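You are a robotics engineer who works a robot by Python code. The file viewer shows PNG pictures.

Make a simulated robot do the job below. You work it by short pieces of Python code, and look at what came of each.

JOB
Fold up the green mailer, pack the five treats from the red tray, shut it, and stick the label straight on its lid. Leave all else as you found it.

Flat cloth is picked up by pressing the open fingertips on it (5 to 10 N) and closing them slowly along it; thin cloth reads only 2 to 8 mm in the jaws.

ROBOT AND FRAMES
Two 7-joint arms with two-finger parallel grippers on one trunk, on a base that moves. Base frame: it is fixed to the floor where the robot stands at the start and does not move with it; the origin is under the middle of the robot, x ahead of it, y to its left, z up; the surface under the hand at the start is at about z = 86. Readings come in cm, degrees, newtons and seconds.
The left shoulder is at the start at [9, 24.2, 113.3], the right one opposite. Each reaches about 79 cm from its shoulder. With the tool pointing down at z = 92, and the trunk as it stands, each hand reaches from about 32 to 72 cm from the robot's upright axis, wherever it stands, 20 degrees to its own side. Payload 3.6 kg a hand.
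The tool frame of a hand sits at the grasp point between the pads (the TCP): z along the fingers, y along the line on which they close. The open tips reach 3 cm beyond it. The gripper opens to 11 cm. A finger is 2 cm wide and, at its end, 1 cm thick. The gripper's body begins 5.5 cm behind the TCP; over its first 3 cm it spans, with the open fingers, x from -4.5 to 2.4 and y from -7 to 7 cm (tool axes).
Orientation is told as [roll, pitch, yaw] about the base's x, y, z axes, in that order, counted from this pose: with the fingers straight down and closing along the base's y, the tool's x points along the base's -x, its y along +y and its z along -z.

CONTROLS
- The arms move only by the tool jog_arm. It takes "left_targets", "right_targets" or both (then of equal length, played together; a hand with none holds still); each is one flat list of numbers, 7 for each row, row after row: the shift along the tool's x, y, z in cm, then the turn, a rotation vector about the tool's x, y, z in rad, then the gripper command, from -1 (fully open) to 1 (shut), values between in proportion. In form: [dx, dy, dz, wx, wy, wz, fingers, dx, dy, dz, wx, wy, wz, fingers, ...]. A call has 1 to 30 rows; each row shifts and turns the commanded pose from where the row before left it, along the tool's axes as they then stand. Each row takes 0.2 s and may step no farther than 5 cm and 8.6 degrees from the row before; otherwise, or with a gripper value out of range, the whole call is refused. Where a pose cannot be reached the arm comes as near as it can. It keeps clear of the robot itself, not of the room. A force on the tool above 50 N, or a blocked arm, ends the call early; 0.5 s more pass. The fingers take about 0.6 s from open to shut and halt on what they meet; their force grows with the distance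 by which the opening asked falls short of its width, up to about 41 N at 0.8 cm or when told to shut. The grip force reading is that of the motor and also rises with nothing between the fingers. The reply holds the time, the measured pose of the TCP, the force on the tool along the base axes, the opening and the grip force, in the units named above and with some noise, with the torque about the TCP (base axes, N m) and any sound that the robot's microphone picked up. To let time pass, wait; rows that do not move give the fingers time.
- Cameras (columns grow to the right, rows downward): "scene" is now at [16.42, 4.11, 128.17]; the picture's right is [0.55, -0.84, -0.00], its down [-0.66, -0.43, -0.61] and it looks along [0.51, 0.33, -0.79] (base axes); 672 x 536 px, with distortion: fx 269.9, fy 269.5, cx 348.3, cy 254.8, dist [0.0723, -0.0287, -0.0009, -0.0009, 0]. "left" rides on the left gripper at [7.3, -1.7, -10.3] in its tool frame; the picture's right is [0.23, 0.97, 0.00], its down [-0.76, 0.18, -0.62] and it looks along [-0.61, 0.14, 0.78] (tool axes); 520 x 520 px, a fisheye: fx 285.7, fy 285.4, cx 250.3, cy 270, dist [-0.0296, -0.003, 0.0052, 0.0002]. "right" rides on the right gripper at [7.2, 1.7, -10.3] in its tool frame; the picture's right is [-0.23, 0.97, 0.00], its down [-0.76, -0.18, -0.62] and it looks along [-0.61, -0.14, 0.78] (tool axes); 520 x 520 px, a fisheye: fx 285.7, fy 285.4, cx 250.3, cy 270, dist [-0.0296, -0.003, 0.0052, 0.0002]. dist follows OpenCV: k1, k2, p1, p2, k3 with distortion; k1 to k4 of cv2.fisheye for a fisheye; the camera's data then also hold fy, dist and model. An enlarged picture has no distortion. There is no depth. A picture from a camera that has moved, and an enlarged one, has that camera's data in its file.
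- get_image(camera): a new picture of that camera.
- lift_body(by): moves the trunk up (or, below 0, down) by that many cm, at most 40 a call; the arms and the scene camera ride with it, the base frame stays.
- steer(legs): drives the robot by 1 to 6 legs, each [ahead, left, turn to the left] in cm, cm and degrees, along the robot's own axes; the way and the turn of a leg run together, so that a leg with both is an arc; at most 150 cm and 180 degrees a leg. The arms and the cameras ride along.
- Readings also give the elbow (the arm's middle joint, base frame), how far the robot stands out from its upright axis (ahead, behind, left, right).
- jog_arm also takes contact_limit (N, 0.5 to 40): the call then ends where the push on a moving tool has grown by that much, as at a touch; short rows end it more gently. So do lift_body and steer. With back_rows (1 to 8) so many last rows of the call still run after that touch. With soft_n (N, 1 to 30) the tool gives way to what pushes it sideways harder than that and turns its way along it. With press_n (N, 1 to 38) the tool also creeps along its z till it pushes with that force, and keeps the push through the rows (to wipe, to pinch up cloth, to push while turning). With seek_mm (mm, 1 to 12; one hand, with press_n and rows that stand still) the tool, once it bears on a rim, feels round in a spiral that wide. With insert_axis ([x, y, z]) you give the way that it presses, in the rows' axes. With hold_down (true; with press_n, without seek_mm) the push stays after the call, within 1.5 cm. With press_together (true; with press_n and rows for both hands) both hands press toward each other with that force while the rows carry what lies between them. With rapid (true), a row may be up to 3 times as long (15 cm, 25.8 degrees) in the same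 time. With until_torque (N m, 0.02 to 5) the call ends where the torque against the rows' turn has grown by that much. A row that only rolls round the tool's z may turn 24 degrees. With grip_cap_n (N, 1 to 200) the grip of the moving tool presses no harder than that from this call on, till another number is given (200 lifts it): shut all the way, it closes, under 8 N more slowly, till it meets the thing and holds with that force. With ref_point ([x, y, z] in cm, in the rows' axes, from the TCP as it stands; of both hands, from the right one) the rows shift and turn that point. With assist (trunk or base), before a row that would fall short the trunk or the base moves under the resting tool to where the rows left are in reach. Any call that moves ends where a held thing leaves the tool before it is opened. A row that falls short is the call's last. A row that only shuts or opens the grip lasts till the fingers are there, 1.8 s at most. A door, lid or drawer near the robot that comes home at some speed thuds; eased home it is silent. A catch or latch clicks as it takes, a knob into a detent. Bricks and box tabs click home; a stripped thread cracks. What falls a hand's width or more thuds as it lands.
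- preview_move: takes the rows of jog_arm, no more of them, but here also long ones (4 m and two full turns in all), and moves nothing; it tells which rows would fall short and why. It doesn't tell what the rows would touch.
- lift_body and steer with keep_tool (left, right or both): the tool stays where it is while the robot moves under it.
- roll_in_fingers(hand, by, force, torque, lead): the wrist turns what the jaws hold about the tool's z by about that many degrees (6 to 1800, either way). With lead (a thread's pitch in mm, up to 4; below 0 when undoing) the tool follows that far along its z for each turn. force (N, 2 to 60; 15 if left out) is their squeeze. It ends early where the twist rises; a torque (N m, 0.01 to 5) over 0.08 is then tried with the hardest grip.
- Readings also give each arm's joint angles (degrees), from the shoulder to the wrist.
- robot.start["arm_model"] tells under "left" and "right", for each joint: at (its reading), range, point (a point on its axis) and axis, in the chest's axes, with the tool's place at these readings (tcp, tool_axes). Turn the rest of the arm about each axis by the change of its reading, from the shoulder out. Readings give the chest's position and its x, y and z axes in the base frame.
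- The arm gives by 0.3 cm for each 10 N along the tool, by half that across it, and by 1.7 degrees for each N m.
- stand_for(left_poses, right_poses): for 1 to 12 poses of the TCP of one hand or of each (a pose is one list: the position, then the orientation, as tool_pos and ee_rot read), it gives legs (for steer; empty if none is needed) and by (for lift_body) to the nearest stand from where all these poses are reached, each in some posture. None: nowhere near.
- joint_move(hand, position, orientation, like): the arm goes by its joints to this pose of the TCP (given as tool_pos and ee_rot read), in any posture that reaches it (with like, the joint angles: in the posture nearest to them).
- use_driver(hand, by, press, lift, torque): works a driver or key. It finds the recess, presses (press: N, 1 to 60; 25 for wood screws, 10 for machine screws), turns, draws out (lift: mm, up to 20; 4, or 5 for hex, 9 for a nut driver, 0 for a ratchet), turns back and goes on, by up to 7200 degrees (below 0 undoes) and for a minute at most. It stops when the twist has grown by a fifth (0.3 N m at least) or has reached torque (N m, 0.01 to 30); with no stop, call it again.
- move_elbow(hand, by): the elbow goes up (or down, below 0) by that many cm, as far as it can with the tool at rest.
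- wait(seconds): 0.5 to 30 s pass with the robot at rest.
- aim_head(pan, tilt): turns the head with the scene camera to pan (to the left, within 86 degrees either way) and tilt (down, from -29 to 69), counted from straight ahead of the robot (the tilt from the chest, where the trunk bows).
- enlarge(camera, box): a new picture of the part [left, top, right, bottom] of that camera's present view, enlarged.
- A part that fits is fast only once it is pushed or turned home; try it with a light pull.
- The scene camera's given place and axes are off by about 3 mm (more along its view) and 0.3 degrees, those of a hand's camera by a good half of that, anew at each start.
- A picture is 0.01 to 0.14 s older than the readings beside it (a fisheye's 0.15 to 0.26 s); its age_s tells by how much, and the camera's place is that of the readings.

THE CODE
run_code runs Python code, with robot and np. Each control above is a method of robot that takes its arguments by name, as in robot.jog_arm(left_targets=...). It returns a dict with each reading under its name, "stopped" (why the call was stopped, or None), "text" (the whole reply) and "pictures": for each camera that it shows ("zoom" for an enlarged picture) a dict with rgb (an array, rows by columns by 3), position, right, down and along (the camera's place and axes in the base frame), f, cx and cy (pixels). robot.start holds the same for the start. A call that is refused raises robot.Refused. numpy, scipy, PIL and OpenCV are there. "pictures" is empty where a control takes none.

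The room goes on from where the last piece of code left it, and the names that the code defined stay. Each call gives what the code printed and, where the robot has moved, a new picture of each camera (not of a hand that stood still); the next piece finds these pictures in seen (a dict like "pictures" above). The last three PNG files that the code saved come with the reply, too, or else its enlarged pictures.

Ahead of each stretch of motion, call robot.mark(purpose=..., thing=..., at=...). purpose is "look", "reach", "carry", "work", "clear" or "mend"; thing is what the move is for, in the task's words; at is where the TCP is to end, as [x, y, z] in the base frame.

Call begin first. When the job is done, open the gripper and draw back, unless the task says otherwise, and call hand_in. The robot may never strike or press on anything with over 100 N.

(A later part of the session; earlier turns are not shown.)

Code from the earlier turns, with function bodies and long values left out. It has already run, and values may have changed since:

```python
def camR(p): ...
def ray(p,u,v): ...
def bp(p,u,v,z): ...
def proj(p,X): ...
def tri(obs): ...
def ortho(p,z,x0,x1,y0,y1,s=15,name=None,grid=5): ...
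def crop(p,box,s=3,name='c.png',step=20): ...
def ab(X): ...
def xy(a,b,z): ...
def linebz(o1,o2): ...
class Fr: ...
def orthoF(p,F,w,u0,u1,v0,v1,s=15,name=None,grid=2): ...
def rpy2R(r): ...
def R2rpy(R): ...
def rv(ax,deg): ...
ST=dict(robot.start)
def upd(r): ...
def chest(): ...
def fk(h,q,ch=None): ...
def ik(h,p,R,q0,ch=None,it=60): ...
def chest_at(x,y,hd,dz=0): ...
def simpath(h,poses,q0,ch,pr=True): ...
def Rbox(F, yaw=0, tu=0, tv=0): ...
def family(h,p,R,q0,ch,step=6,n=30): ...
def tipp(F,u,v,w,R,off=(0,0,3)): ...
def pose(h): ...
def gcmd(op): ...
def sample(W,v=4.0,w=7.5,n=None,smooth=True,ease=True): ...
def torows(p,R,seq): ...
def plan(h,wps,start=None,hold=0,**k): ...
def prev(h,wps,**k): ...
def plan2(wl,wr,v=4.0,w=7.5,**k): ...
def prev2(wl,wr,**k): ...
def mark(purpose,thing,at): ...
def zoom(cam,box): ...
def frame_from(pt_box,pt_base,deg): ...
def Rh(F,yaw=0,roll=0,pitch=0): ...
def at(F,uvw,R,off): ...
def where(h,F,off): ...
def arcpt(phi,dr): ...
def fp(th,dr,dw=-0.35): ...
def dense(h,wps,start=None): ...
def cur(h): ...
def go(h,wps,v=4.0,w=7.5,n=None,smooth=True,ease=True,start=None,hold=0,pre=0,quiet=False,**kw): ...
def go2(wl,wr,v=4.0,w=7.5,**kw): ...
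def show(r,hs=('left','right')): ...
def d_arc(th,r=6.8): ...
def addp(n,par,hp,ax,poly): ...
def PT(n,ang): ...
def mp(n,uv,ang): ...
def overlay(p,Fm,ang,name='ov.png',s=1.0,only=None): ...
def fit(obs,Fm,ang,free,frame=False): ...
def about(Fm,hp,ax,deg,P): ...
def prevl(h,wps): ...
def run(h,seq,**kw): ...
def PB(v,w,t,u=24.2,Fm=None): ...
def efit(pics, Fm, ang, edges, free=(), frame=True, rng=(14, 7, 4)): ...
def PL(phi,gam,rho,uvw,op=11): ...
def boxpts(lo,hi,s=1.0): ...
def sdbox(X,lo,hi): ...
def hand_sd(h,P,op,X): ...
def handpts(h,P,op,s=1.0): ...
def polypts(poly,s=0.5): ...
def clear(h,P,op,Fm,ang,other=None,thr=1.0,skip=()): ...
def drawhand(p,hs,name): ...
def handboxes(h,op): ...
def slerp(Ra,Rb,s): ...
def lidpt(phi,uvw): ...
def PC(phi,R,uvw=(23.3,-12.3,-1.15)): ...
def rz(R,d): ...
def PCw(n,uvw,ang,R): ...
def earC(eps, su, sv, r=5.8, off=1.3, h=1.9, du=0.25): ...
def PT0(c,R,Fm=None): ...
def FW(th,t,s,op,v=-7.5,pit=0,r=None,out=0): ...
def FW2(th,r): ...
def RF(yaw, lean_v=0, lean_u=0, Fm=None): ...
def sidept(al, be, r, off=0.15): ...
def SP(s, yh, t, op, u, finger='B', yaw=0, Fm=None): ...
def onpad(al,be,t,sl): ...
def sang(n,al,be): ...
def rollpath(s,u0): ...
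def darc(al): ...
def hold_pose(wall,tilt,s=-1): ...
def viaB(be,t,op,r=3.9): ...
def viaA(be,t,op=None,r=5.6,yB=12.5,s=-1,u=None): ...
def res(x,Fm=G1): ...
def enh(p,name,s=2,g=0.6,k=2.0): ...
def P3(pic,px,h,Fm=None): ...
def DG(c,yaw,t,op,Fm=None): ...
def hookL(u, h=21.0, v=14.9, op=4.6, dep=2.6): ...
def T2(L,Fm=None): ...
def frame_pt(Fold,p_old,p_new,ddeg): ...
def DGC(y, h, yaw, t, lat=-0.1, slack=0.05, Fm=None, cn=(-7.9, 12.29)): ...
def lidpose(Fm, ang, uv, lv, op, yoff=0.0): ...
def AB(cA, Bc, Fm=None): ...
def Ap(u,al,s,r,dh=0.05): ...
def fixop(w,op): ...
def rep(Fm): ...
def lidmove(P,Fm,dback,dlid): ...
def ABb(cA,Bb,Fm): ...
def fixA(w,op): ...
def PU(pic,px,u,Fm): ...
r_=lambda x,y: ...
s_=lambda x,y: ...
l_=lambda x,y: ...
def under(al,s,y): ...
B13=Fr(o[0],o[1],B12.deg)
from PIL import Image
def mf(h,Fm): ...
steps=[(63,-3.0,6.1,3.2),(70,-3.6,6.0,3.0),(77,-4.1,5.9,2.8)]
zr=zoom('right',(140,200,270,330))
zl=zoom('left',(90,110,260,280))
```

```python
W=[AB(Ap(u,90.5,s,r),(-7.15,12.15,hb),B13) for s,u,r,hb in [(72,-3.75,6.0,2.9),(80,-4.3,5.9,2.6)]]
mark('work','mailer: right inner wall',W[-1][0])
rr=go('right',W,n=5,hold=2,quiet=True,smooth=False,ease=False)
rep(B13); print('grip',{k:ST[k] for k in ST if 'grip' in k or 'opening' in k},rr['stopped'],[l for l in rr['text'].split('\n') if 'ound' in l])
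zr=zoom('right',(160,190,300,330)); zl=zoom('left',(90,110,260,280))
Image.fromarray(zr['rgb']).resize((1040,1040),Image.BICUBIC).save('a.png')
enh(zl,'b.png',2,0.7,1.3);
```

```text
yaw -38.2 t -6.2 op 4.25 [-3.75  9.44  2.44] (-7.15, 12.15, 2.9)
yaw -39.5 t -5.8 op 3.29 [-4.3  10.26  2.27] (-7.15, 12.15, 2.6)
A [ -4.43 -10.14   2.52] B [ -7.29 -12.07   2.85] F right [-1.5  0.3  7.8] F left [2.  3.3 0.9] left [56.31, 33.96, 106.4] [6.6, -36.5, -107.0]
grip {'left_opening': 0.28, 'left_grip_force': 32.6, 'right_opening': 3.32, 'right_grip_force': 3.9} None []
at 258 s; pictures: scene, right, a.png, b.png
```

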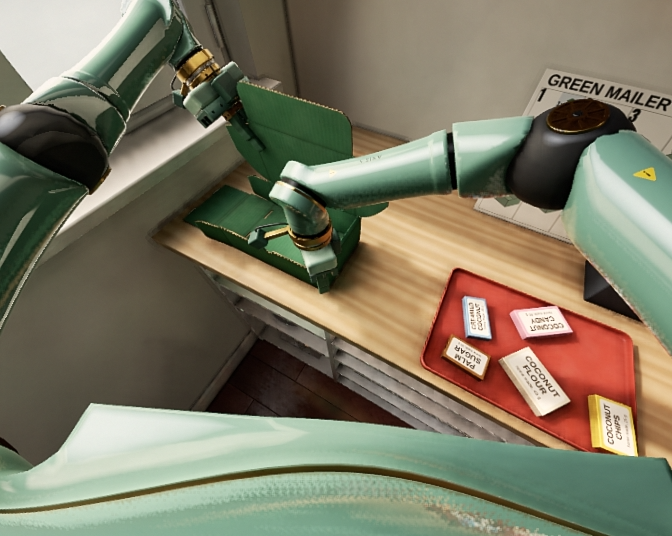

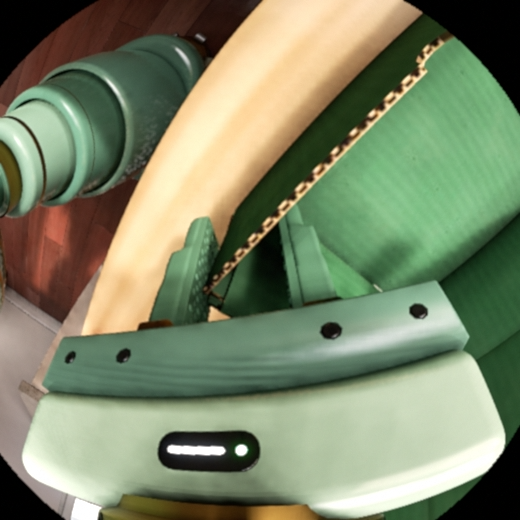

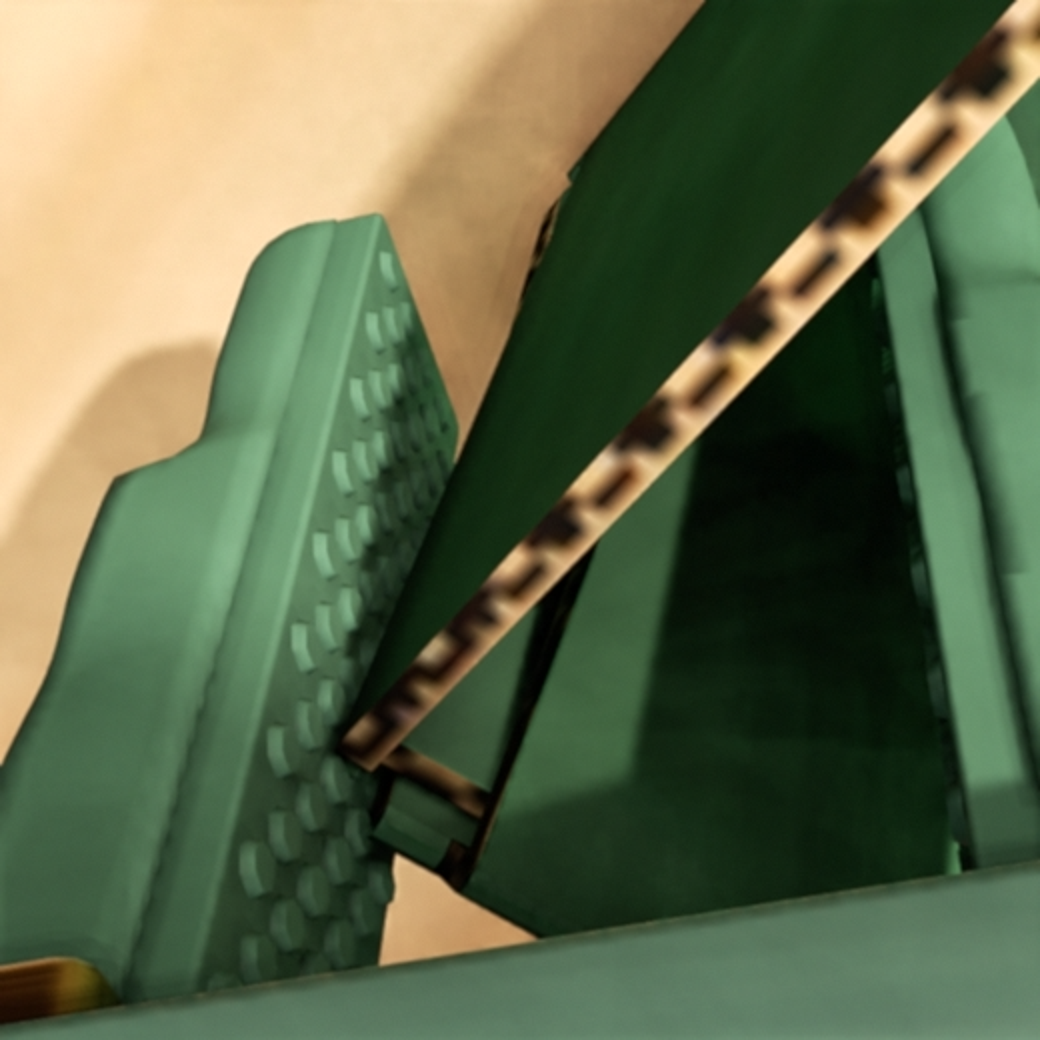

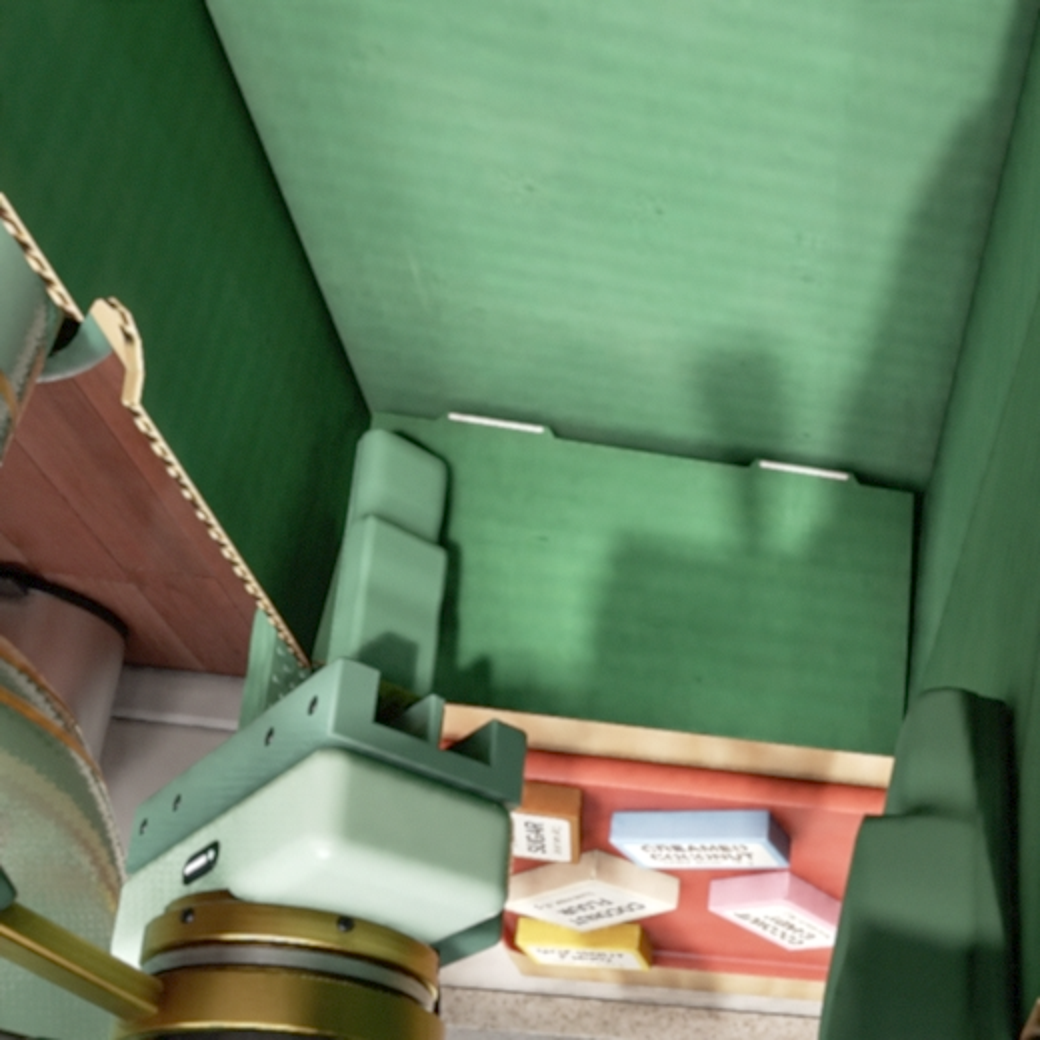

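```python
W=[AB((-4.65,10.8,2.3),(-7.15,12.15,2.5),B13),AB((-4.9,11.3,2.3),(-7.15,12.2,2.4),B13)]
mark('work','mailer: right inner wall, tabs into slots',W[-1][0])
rr=go('right',W,n=4,hold=3,quiet=True,smooth=False,ease=False)
rep(B13); print(rr['text'])
zr=zoom('right',(160,190,300,330)); zl=zoom('left',(90,110,260,280))
Image.fromarray(zr['rgb']).resize((1040,1040),Image.BICUBIC).save('a.png')
enh(zl,'b.png',2,0.7,1.3);
```

```text
yaw -41.0 t -4.3 op 2.67 [-4.65 10.8   2.3 ] (-7.15, 12.15, 2.5)
yaw -43.8 t -2.6 op 2.21 [-4.9 11.3  2.3] (-7.15, 12.2, 2.4)
A [ -4.95 -11.1    2.32] B [ -7.19 -12.02   2.4 ] F right [0.2 4.5 5.1] F left [ 0.6 -2.3  0.8] left [56.35, 33.87, 106.37] [5.7, -36.8, -106.3]
clock: 259.6
left_tool_pos: [56.35, 33.87, 106.37]
left_ee_rot: [5.7, -36.8, -106.3]
left_force: [0.4, -0.7, -0.3]
left_mean force: [0.03, -2.41, 0.8]
left_wrist_torque: [-0.05, -0.01, 0.1]
left_opening: 0.28
left_grip_force: 32.0
left_joint angles: [87.5, 22.0, -54.6, 30.7, 143.6, -131.8, -55.2]
left_elbow: [29.36, 39.52, 119.31]
right_tool_pos: [37.2, 15.13, 91.46]
right_ee_rot: [-1.8, 0.3, -57.9]
right_force: [-0.2, 0.0, -0.6]
right_mean force: [1.3, 4.31, 5.11]
right_wrist_torque: [0.13, -0.09, 0.04]
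right_opening: 2.21
right_grip_force: 3.0
right_joint angles: [97.1, -5.7, -112.2, 84.9, -108.5, 80.8, -45.7]
right_elbow: [39.77, -11.5, 121.3]
right joints allow a turn about the tool's z of: [240.0, -130.0]
trunk travel left (down, up): [-33.7, 42.6]
robot x, y, heading: [0.04, 0.22, 10.2]
stands out: [70.9, 28.5, 41.6, 30.0]
chest position: [4.34, 0.79, 122.43]
chest axes: [[0.9774, 0.1762, -0.1171], [-0.1775, 0.9841, -0.0002], [0.1152, 0.0209, 0.9931]]
head pan, tilt: [4.9, 54.9]
stops so far: 1, the hardest at 53 N
stopped in row 7 (right hand): the held thing left the tool; the commanded pose is now the measured one
at 260 s; pictures: scene, right, a.png, b.png
```

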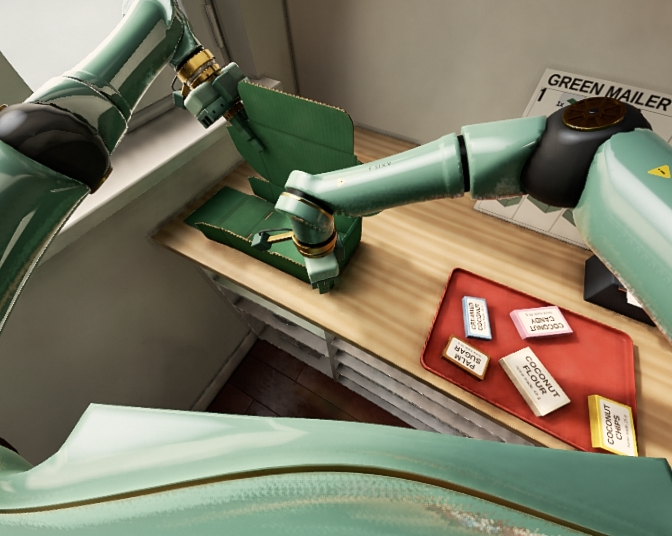

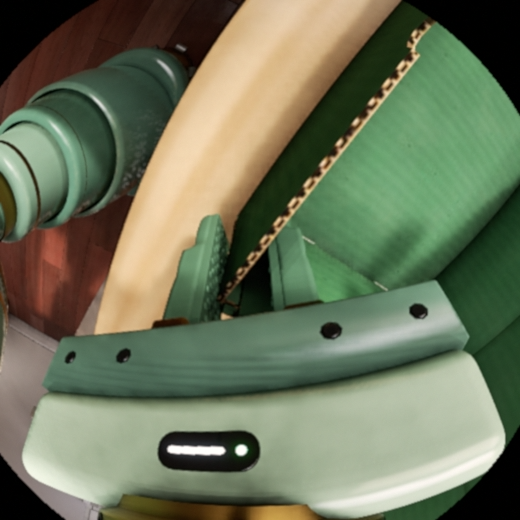

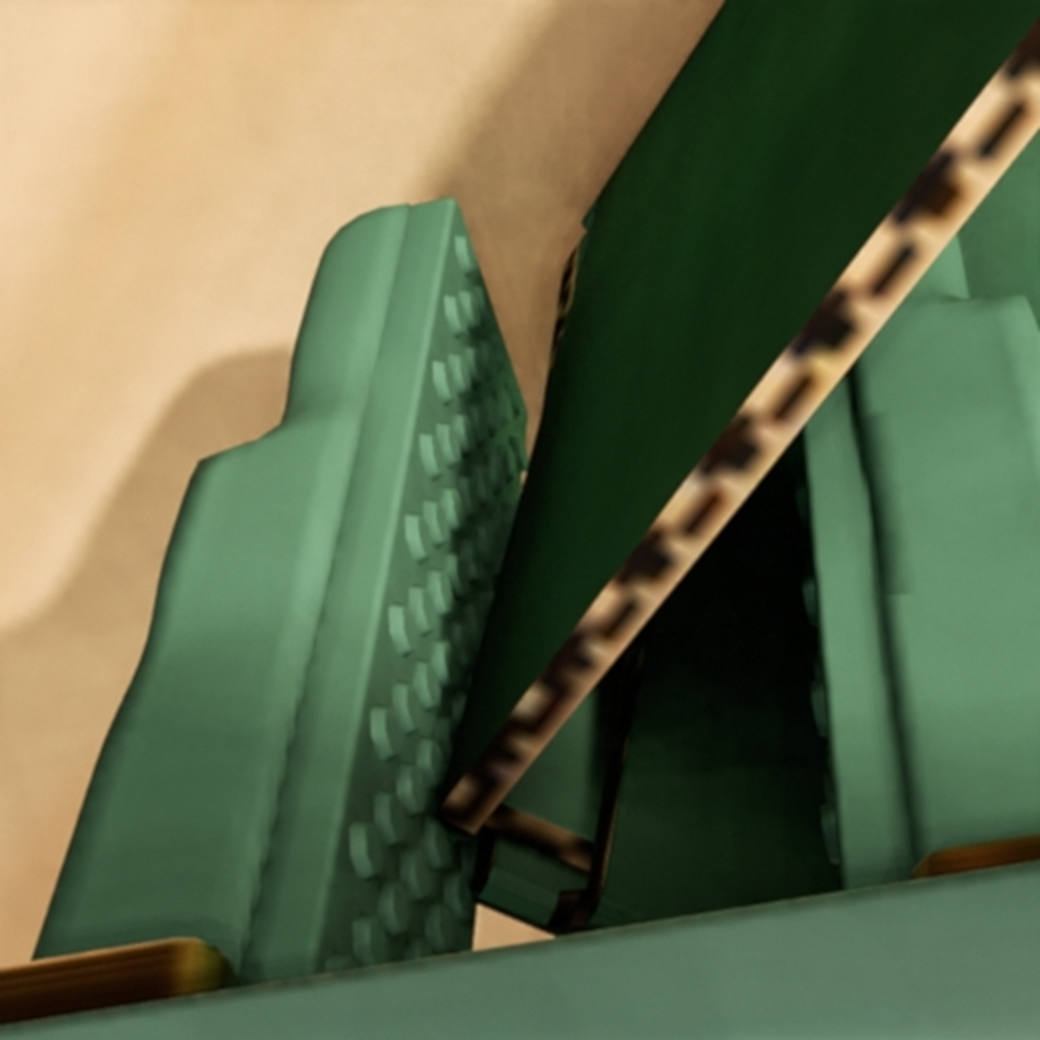

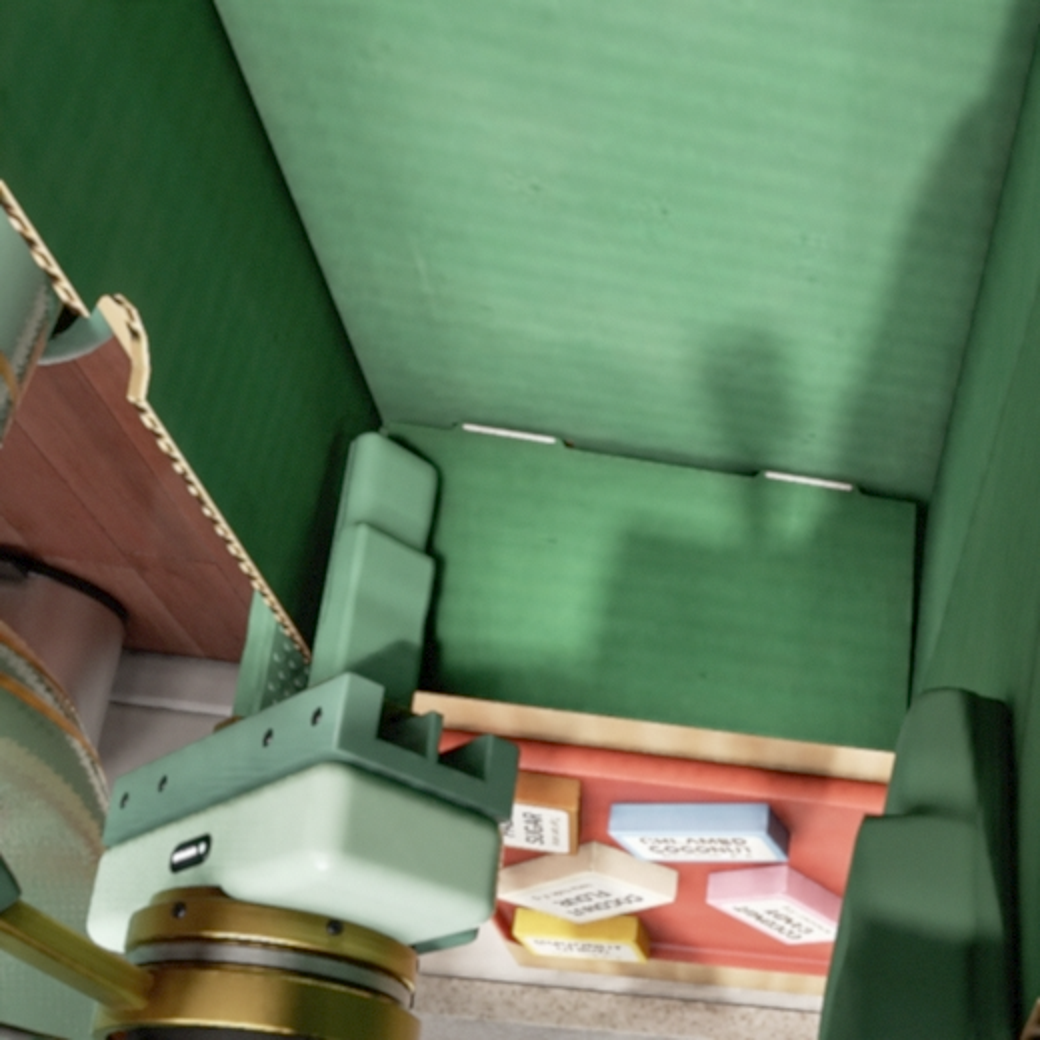

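```python
p,R=cur('right')
mark('work','mailer: right inner wall, tabs into slots',p)
# close symmetrically, shifting a little toward the outer pad
w=(p+R@np.array([0,-0.1,0]),R,1.55)
rr=go('right',[w],n=2,hold=4,quiet=True,smooth=False,ease=False,grip_cap_n=18)
rep(B13); print('\n'.join(l for l in rr['text'].split('\n') if not l.startswith(('left_j','left_e','right_j','chest','trunk','robot','stands','head','right joints'))))
zr=zoom('right',(170,190,310,330)); zl=zoom('left',(140,150,250,230))
Image.fromarray(zr['rgb']).resize((1040,1040),Image.BICUBIC).save('a.png')
enh(zl,'b.png',2,0.7,1.3);
```

```text
A [ -5.02 -11.32   2.49] B [ -7.   -11.95   2.52] F right [-1.3 -2.3  1.3] F left [1.4 1.  0.3] left [56.33, 33.86, 106.36] [6.0, -36.8, -106.4]
clock: 261.2
left_tool_pos: [56.33, 33.86, 106.36]
left_force: [1.5, 0.0, 0.7]
left_mean force: [1.63, 0.6, 0.28]
left_wrist_torque: [-0.06, -0.03, 0.09]
left_opening: 0.28
left_grip_force: 32.2
right_tool_pos: [37.2, 15.02, 91.61]
right_ee_rot: [-0.9, 0.3, -58.0]
right_force: [-1.4, -1.5, 0.8]
right_mean force: [-1.84, -1.9, 1.32]
right_wrist_torque: [0.44, -0.51, -0.09]
right_opening: 1.82
right_grip_force: 13.7
right_elbow: [39.49, -11.58, 121.31]
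stops so far: 1, the hardest at 53 N
at 261 s; pictures: scene, right, a.png, b.png
```

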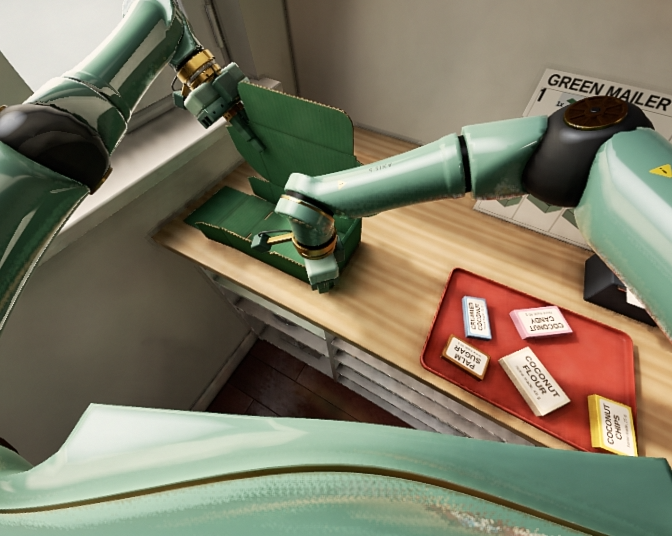

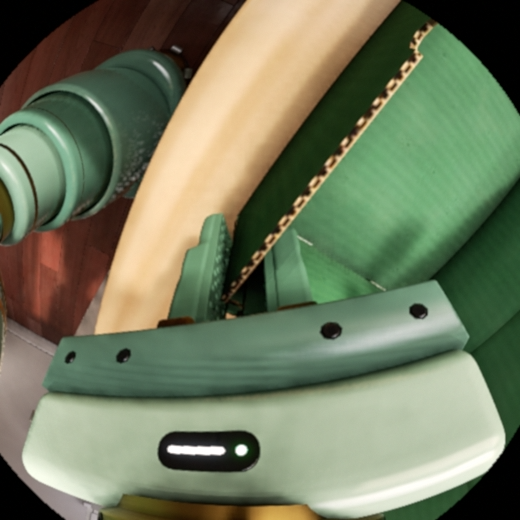

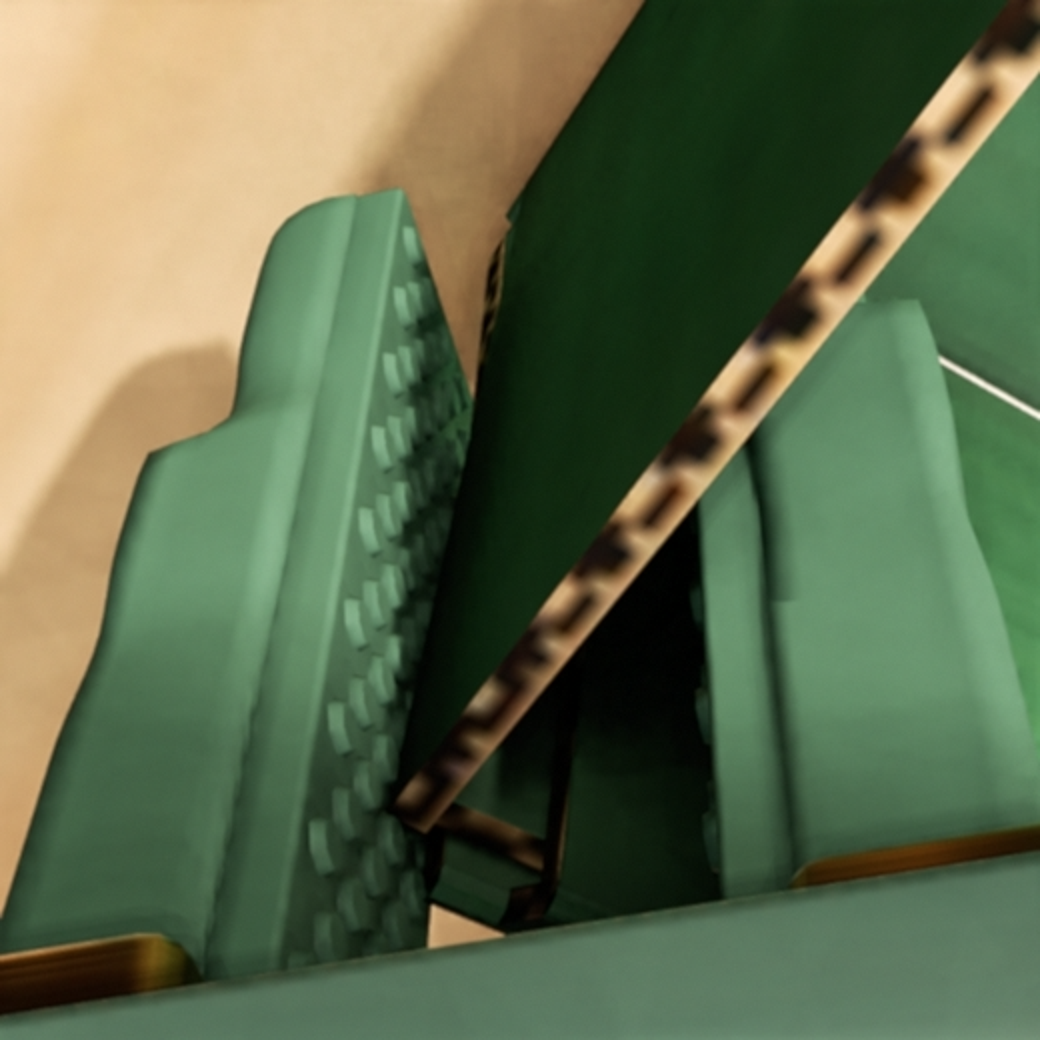

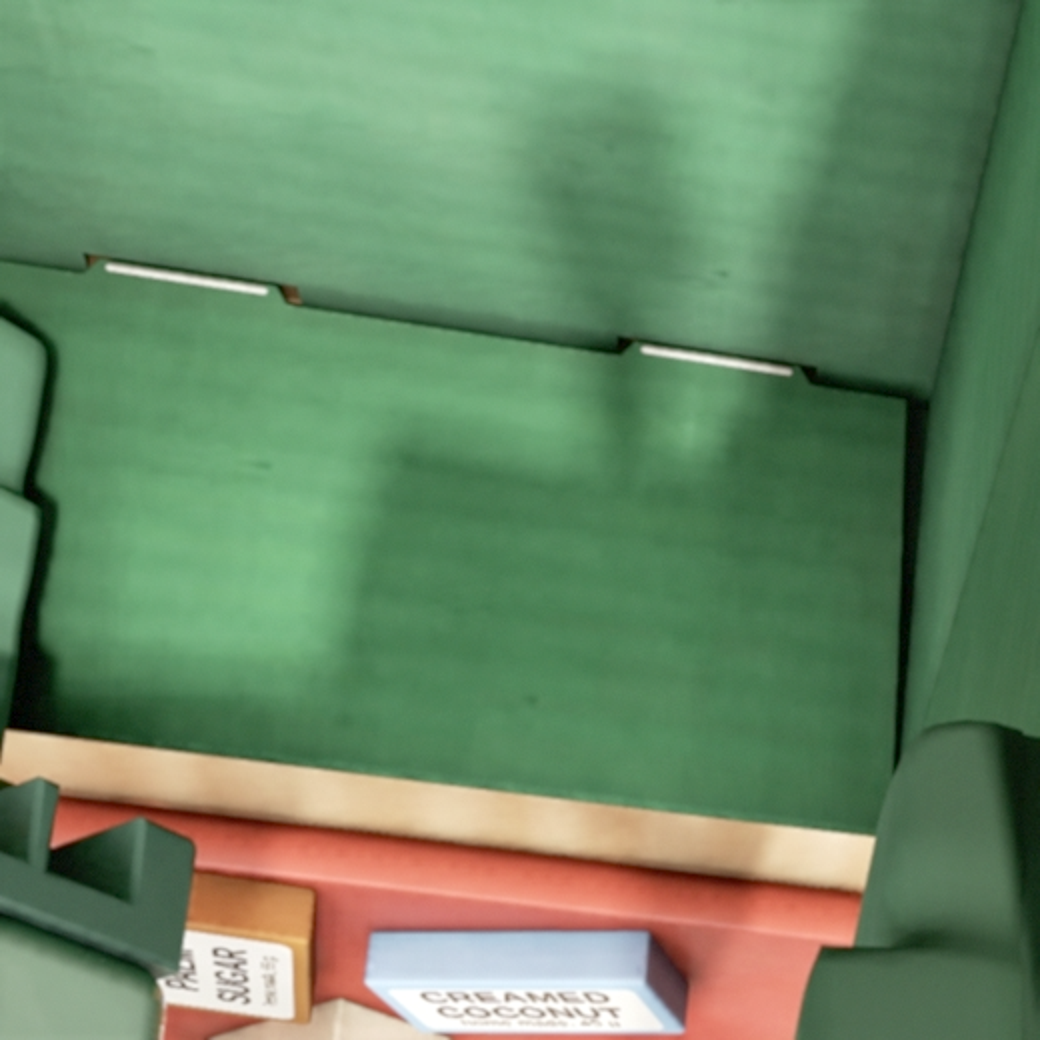

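```python
z1=zoom('left',(140,160,190,210)); z2=zoom('right',(215,280,265,330)); z3=zoom('left',(120,0,270,60))
enh(z1,'a.png',2,0.7,1.3); enh(z2,'b.png',2,0.6,2.0); enh(z3,'c.png',2,0.7,1.3)
print(B13.inv(np.array(z1['position'])),B13.inv(np.array(z2['position'])),z1['f'],z2['f'],z3['rgb'].shape)
```

```text
[ 5.24 23.62 23.97] [-10.35  -4.96  15.82] 1939.8 1939.8 (520, 520, 3)
at 261 s; pictures: a.png, b.png, c.png
```

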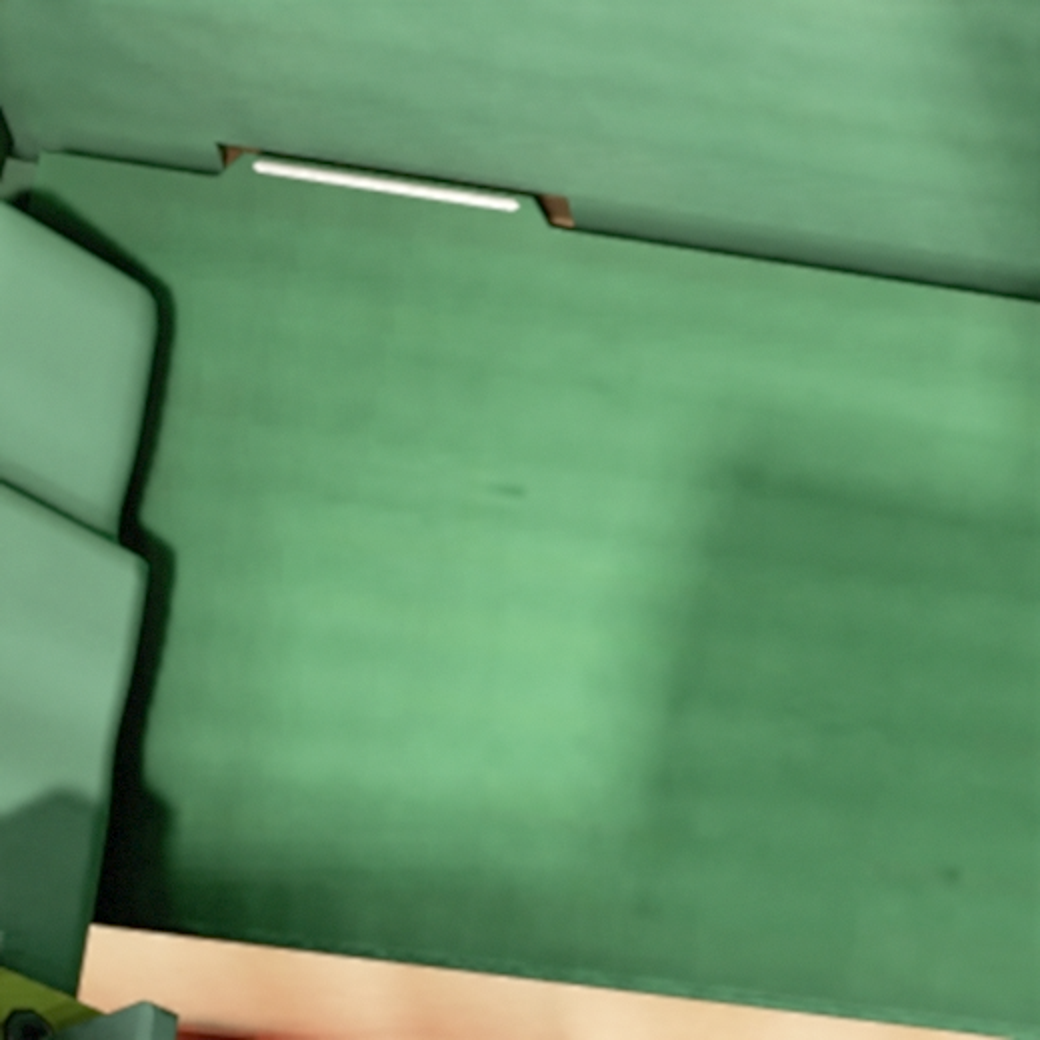

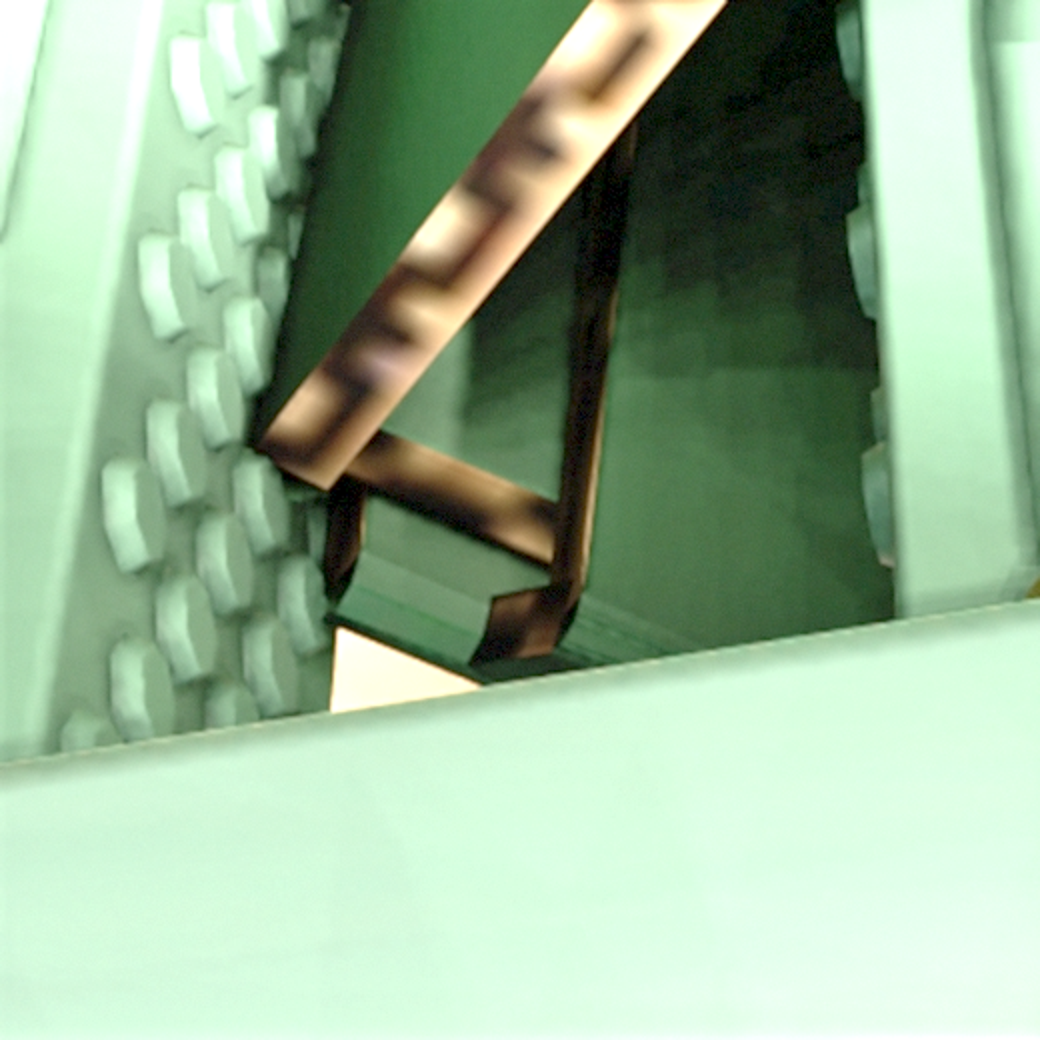

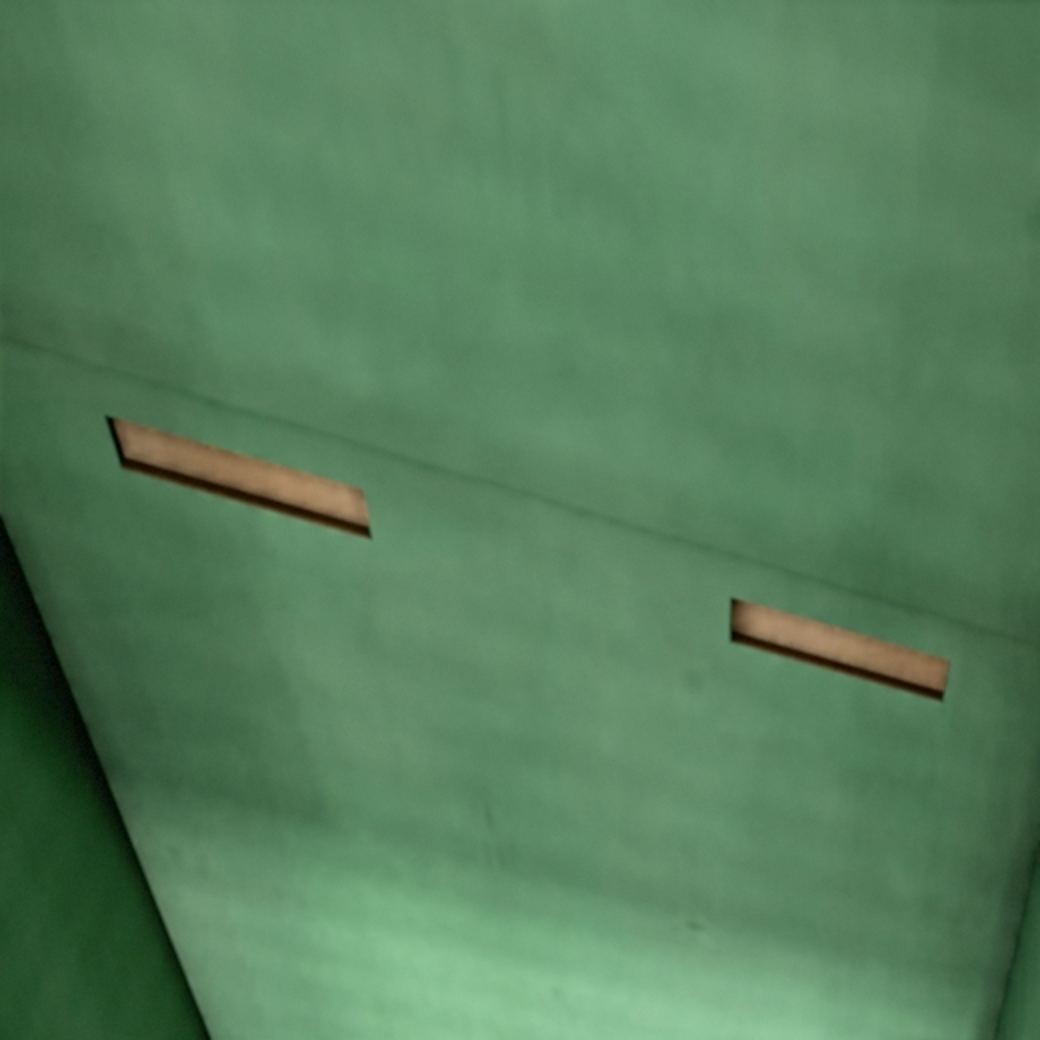

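```python
def brief(rr): print('\n'.join(l for l in rr['text'].split('\n') if not l.startswith(('left_j','left_e','right_j','right_el','chest','trunk','robot','stands','head','right joints','left joints'))))
p,R=cur('right')
w=(p+np.array([0,0,-0.55]),R,1.2)
mark('work','mailer: right inner wall, tabs into slots',w[0])
rr=go('right',[w],n=3,hold=4,quiet=True,smooth=False,ease=False,grip_cap_n=27)
rep(B13); brief(rr)
z1=zoom('left',(140,160,190,210)); z2=zoom('right',(215,280,265,330))
enh(z1,'a.png',2,0.7,1.3); enh(z2,'b.png',2,0.6,2.0);
```

```text
A [ -5.09 -11.36   2.48] B [ -6.99 -11.88   2.5 ] F right [-3.  -3.7 13.8] F left [ 1.5  2.5 -0.7] left [56.26, 33.89, 106.46] [6.1, -36.7, -106.4]
clock: 262.7
left_tool_pos: [56.26, 33.89, 106.46]
left_force: [2.4, 1.9, -1.0]
left_mean force: [2.02, 2.02, -0.68]
left_wrist_torque: [-0.09, -0.13, 0.11]
left_opening: 0.28
left_grip_force: 32.7
right_tool_pos: [37.15, 15.04, 91.59]
right_ee_rot: [-0.4, 0.1, -58.5]
right_force: [-3.5, -1.8, 13.6]
right_mean force: [-3.78, -2.8, 13.82]
right_wrist_torque: [0.46, -0.8, -0.24]
right_opening: 1.69
right_grip_force: 24.2
stops so far: 1, the hardest at 53 N
at 263 s; pictures: scene, a.png, b.png
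```

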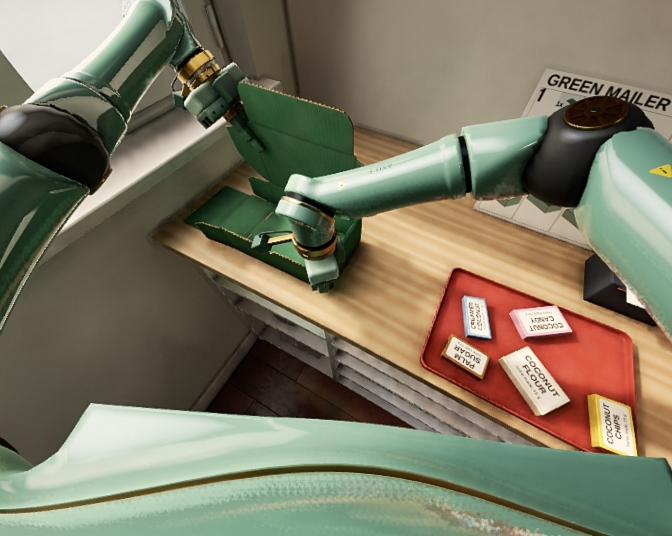

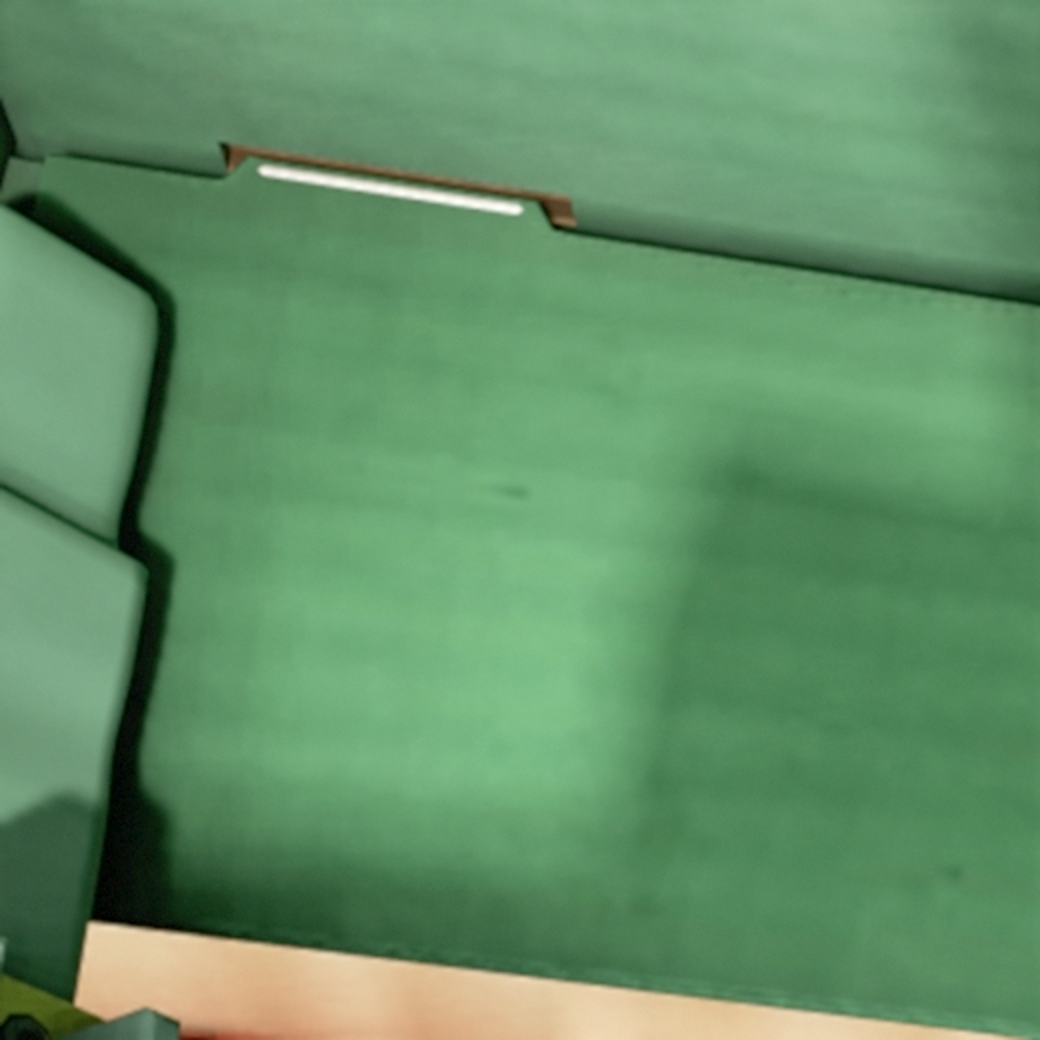

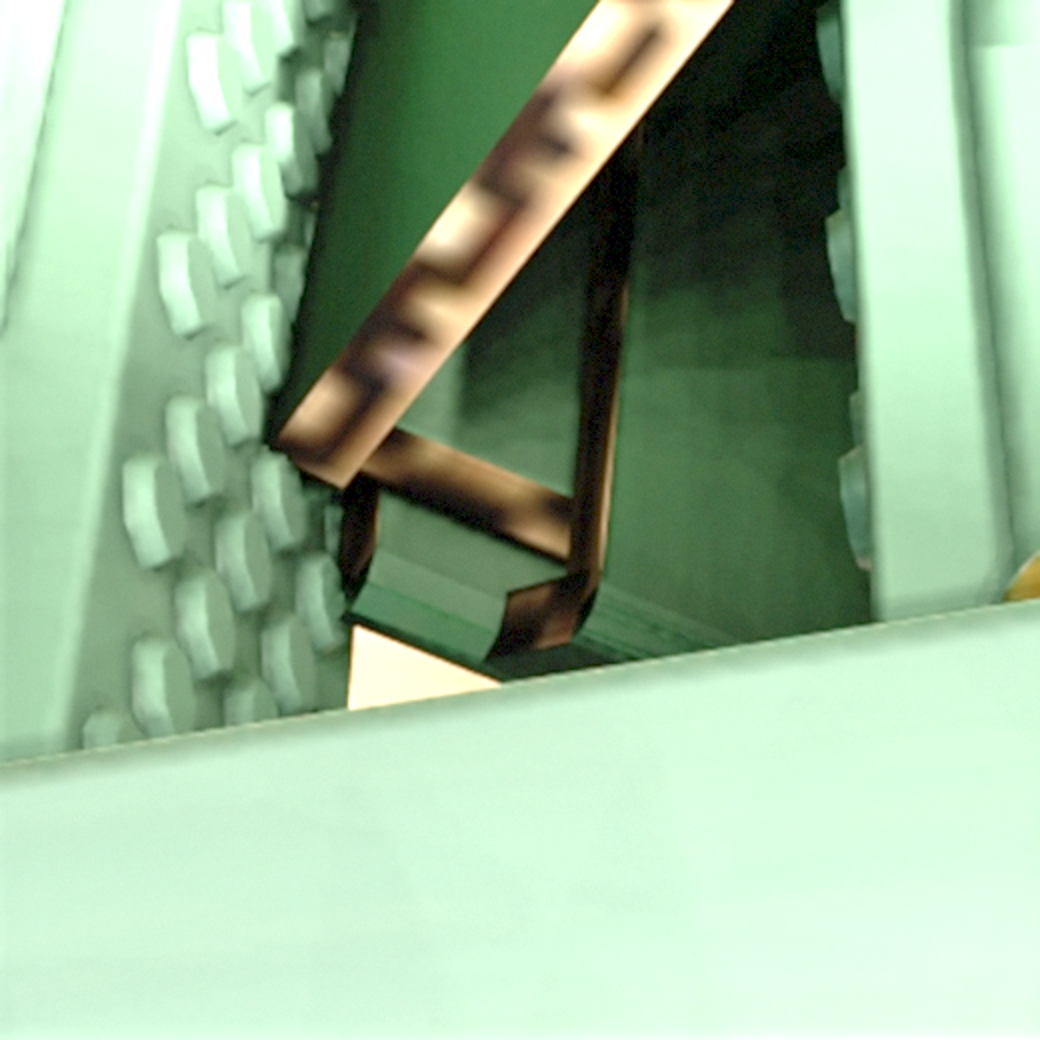

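```python
for u in (-6.6,-6.9):
    print('u',u)
    for nm,px in dict(bri_top_out=(485,660),bri_bot_out=(510,595),bri_bot_in=(575,572),bri_top_in=(575,645),inn_top_in=(602,578),inn_top_out=(572,570),inn_low_in=(640,130),inn_low_out=(602,160)).items():
        print(nm,np.round(PU(z2,(px[0]/2,px[1]/2),u,B13),2))
for nm,px in dict(out_top_in=(372,555),out_top_out=(345,600),crease_end=(350,622),fw_top_out=(272,442),fw_top_in=(342,486),ear_top_in=(395,428),ear_top_out=(360,475),ear2_in=(573,497),ear2_out=(568,562)).items():
    print(nm,[np.round(P3(z2,(px[0]/2,px[1]/2),h,B13),2) for h in (7.8,8.0)])
# left camera: slot inboard edge, tab tip, panel bottom edge, apex
s1=P3(z1,(222/2,143/2),0.28,B13); s2=P3(z1,(570/2,198/2),0.28,B13); print('slot',s1,s2)
def PV(pic,px,v,Fm):
    d=Fm.R.T@ray(pic,*px); o=Fm.inv(np.array(pic['position'],float)); return o+d*(v-o[1])/d[1]
vv=(s1[1]+s2[1])/2
for dv in (0.05,0.15,0.25):
    print(dv,[np.round(PV(z1,(x/2,y/2),vv-dv,B13),2) for x,y in ((248,157),(540,202),(228,177),(555,227),(300,947),(700,997))])
```

```text
u -6.6
bri_top_out [ -6.6  -11.91   8.51]
bri_bot_out [ -6.6  -11.79   8.37]
bri_bot_in [ -6.6  -11.44   8.55]
bri_top_in [ -6.6  -11.43   8.82]
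inn_top_in [ -6.6  -11.31   8.68]
inn_top_out [ -6.6  -11.46   8.53]
inn_low_in [ -6.6  -11.16   7.02]
inn_low_out [ -6.6  -11.37   6.95]
u -6.9
bri_top_out [ -6.9  -11.37   9.07]
bri_bot_out [ -6.9  -11.26   8.94]
bri_bot_in [ -6.9  -10.94   9.11]
bri_top_in [ -6.9  -10.93   9.35]
inn_top_in [ -6.9  -10.81   9.23]
inn_top_out [ -6.9  -10.95   9.09]
inn_low_in [ -6.9  -10.67   7.7 ]
inn_low_out [ -6.9  -10.87   7.63]
out_top_in [array([ -6.73, -12.39,   7.8 ]), array([ -6.82, -12.2 ,   8.  ])]
out_top_out [array([ -6.7, -12.6,   7.8]), array([ -6.79, -12.41,   8.  ])]
crease_end [array([ -6.64, -12.67,   7.8 ]), array([ -6.73, -12.48,   8.  ])]
fw_top_out [array([ -7.2 , -12.15,   7.8 ]), array([ -7.28, -11.97,   8.  ])]
fw_top_in [array([ -6.94, -12.19,   7.8 ]), array([ -7.03, -12.01,   8.  ])]
ear_top_in [array([ -6.93, -11.91,   7.8 ]), array([ -7.02, -11.73,   8.  ])]
ear_top_out [array([ -6.92, -12.13,   7.8 ]), array([ -7.01, -11.94,   8.  ])]
ear2_in [array([ -6.36, -11.87,   7.8 ]), array([ -6.47, -11.69,   8.  ])]
ear2_out [array([ -6.23, -12.1 ,   7.8 ]), array([ -6.34, -11.92,   8.  ])]
slot [ -3.94 -11.15   0.28] [ -0.72 -11.06   0.28]
0.05 [array([ -3.69, -11.15,   0.38]), array([ -1.01, -11.15,   0.32]), array([ -3.84, -11.15,   0.63]), array([ -0.83, -11.15,   0.56]), array([ -2.09, -11.15,   8.41]), array([  1.46, -11.15,   8.36])]
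0.15 [array([ -3.72, -11.25,   0.31]), array([ -1.02, -11.25,   0.25]), array([ -3.86, -11.25,   0.56]), array([ -0.85, -11.25,   0.49]), array([ -2.11, -11.25,   8.37]), array([  1.45, -11.25,   8.32])]
0.25 [array([ -3.74, -11.35,   0.24]), array([ -1.04, -11.35,   0.18]), array([ -3.89, -11.35,   0.5 ]), array([ -0.87, -11.35,   0.43]), array([ -2.13, -11.35,   8.32]), array([  1.44, -11.35,   8.27])]
at 263 s; pictures: none, as the robot has not moved
```

```python
import os,glob,time
print(os.getcwd())
for f in sorted(glob.glob('*.png'),key=os.path.getmtime): print(f,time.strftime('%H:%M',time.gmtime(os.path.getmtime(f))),end='; ')
print()
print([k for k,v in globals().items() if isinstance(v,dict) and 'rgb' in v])
```

```text
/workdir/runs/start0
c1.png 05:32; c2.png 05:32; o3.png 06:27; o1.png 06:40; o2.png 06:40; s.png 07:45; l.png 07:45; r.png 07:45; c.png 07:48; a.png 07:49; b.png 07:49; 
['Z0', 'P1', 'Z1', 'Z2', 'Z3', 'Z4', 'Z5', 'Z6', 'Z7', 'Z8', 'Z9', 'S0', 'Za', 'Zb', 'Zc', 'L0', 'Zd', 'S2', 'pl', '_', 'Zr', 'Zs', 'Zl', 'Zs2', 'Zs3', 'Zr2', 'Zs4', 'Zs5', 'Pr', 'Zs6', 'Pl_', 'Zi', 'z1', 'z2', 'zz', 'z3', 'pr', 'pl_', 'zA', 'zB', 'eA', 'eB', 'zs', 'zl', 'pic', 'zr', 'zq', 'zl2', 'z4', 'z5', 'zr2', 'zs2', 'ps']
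at 263 s; pictures: none, as the robot has not moved
```

```python
names=['Z0','Z1','Z2','Z3','Z4','Z5','Z6','Z7','Z8','Z9','Za','Zb','Zc','Zd','Zi','Zs']
im=Image.new('RGB',(4*336,4*268))
for i,n in enumerate(names): im.paste(Image.fromarray(globals()[n]['rgb']).resize((336,268)),((i%4)*336,(i//4)*268))
im.save('a.png')
```

```text
at 263 s; pictures: a.png
```

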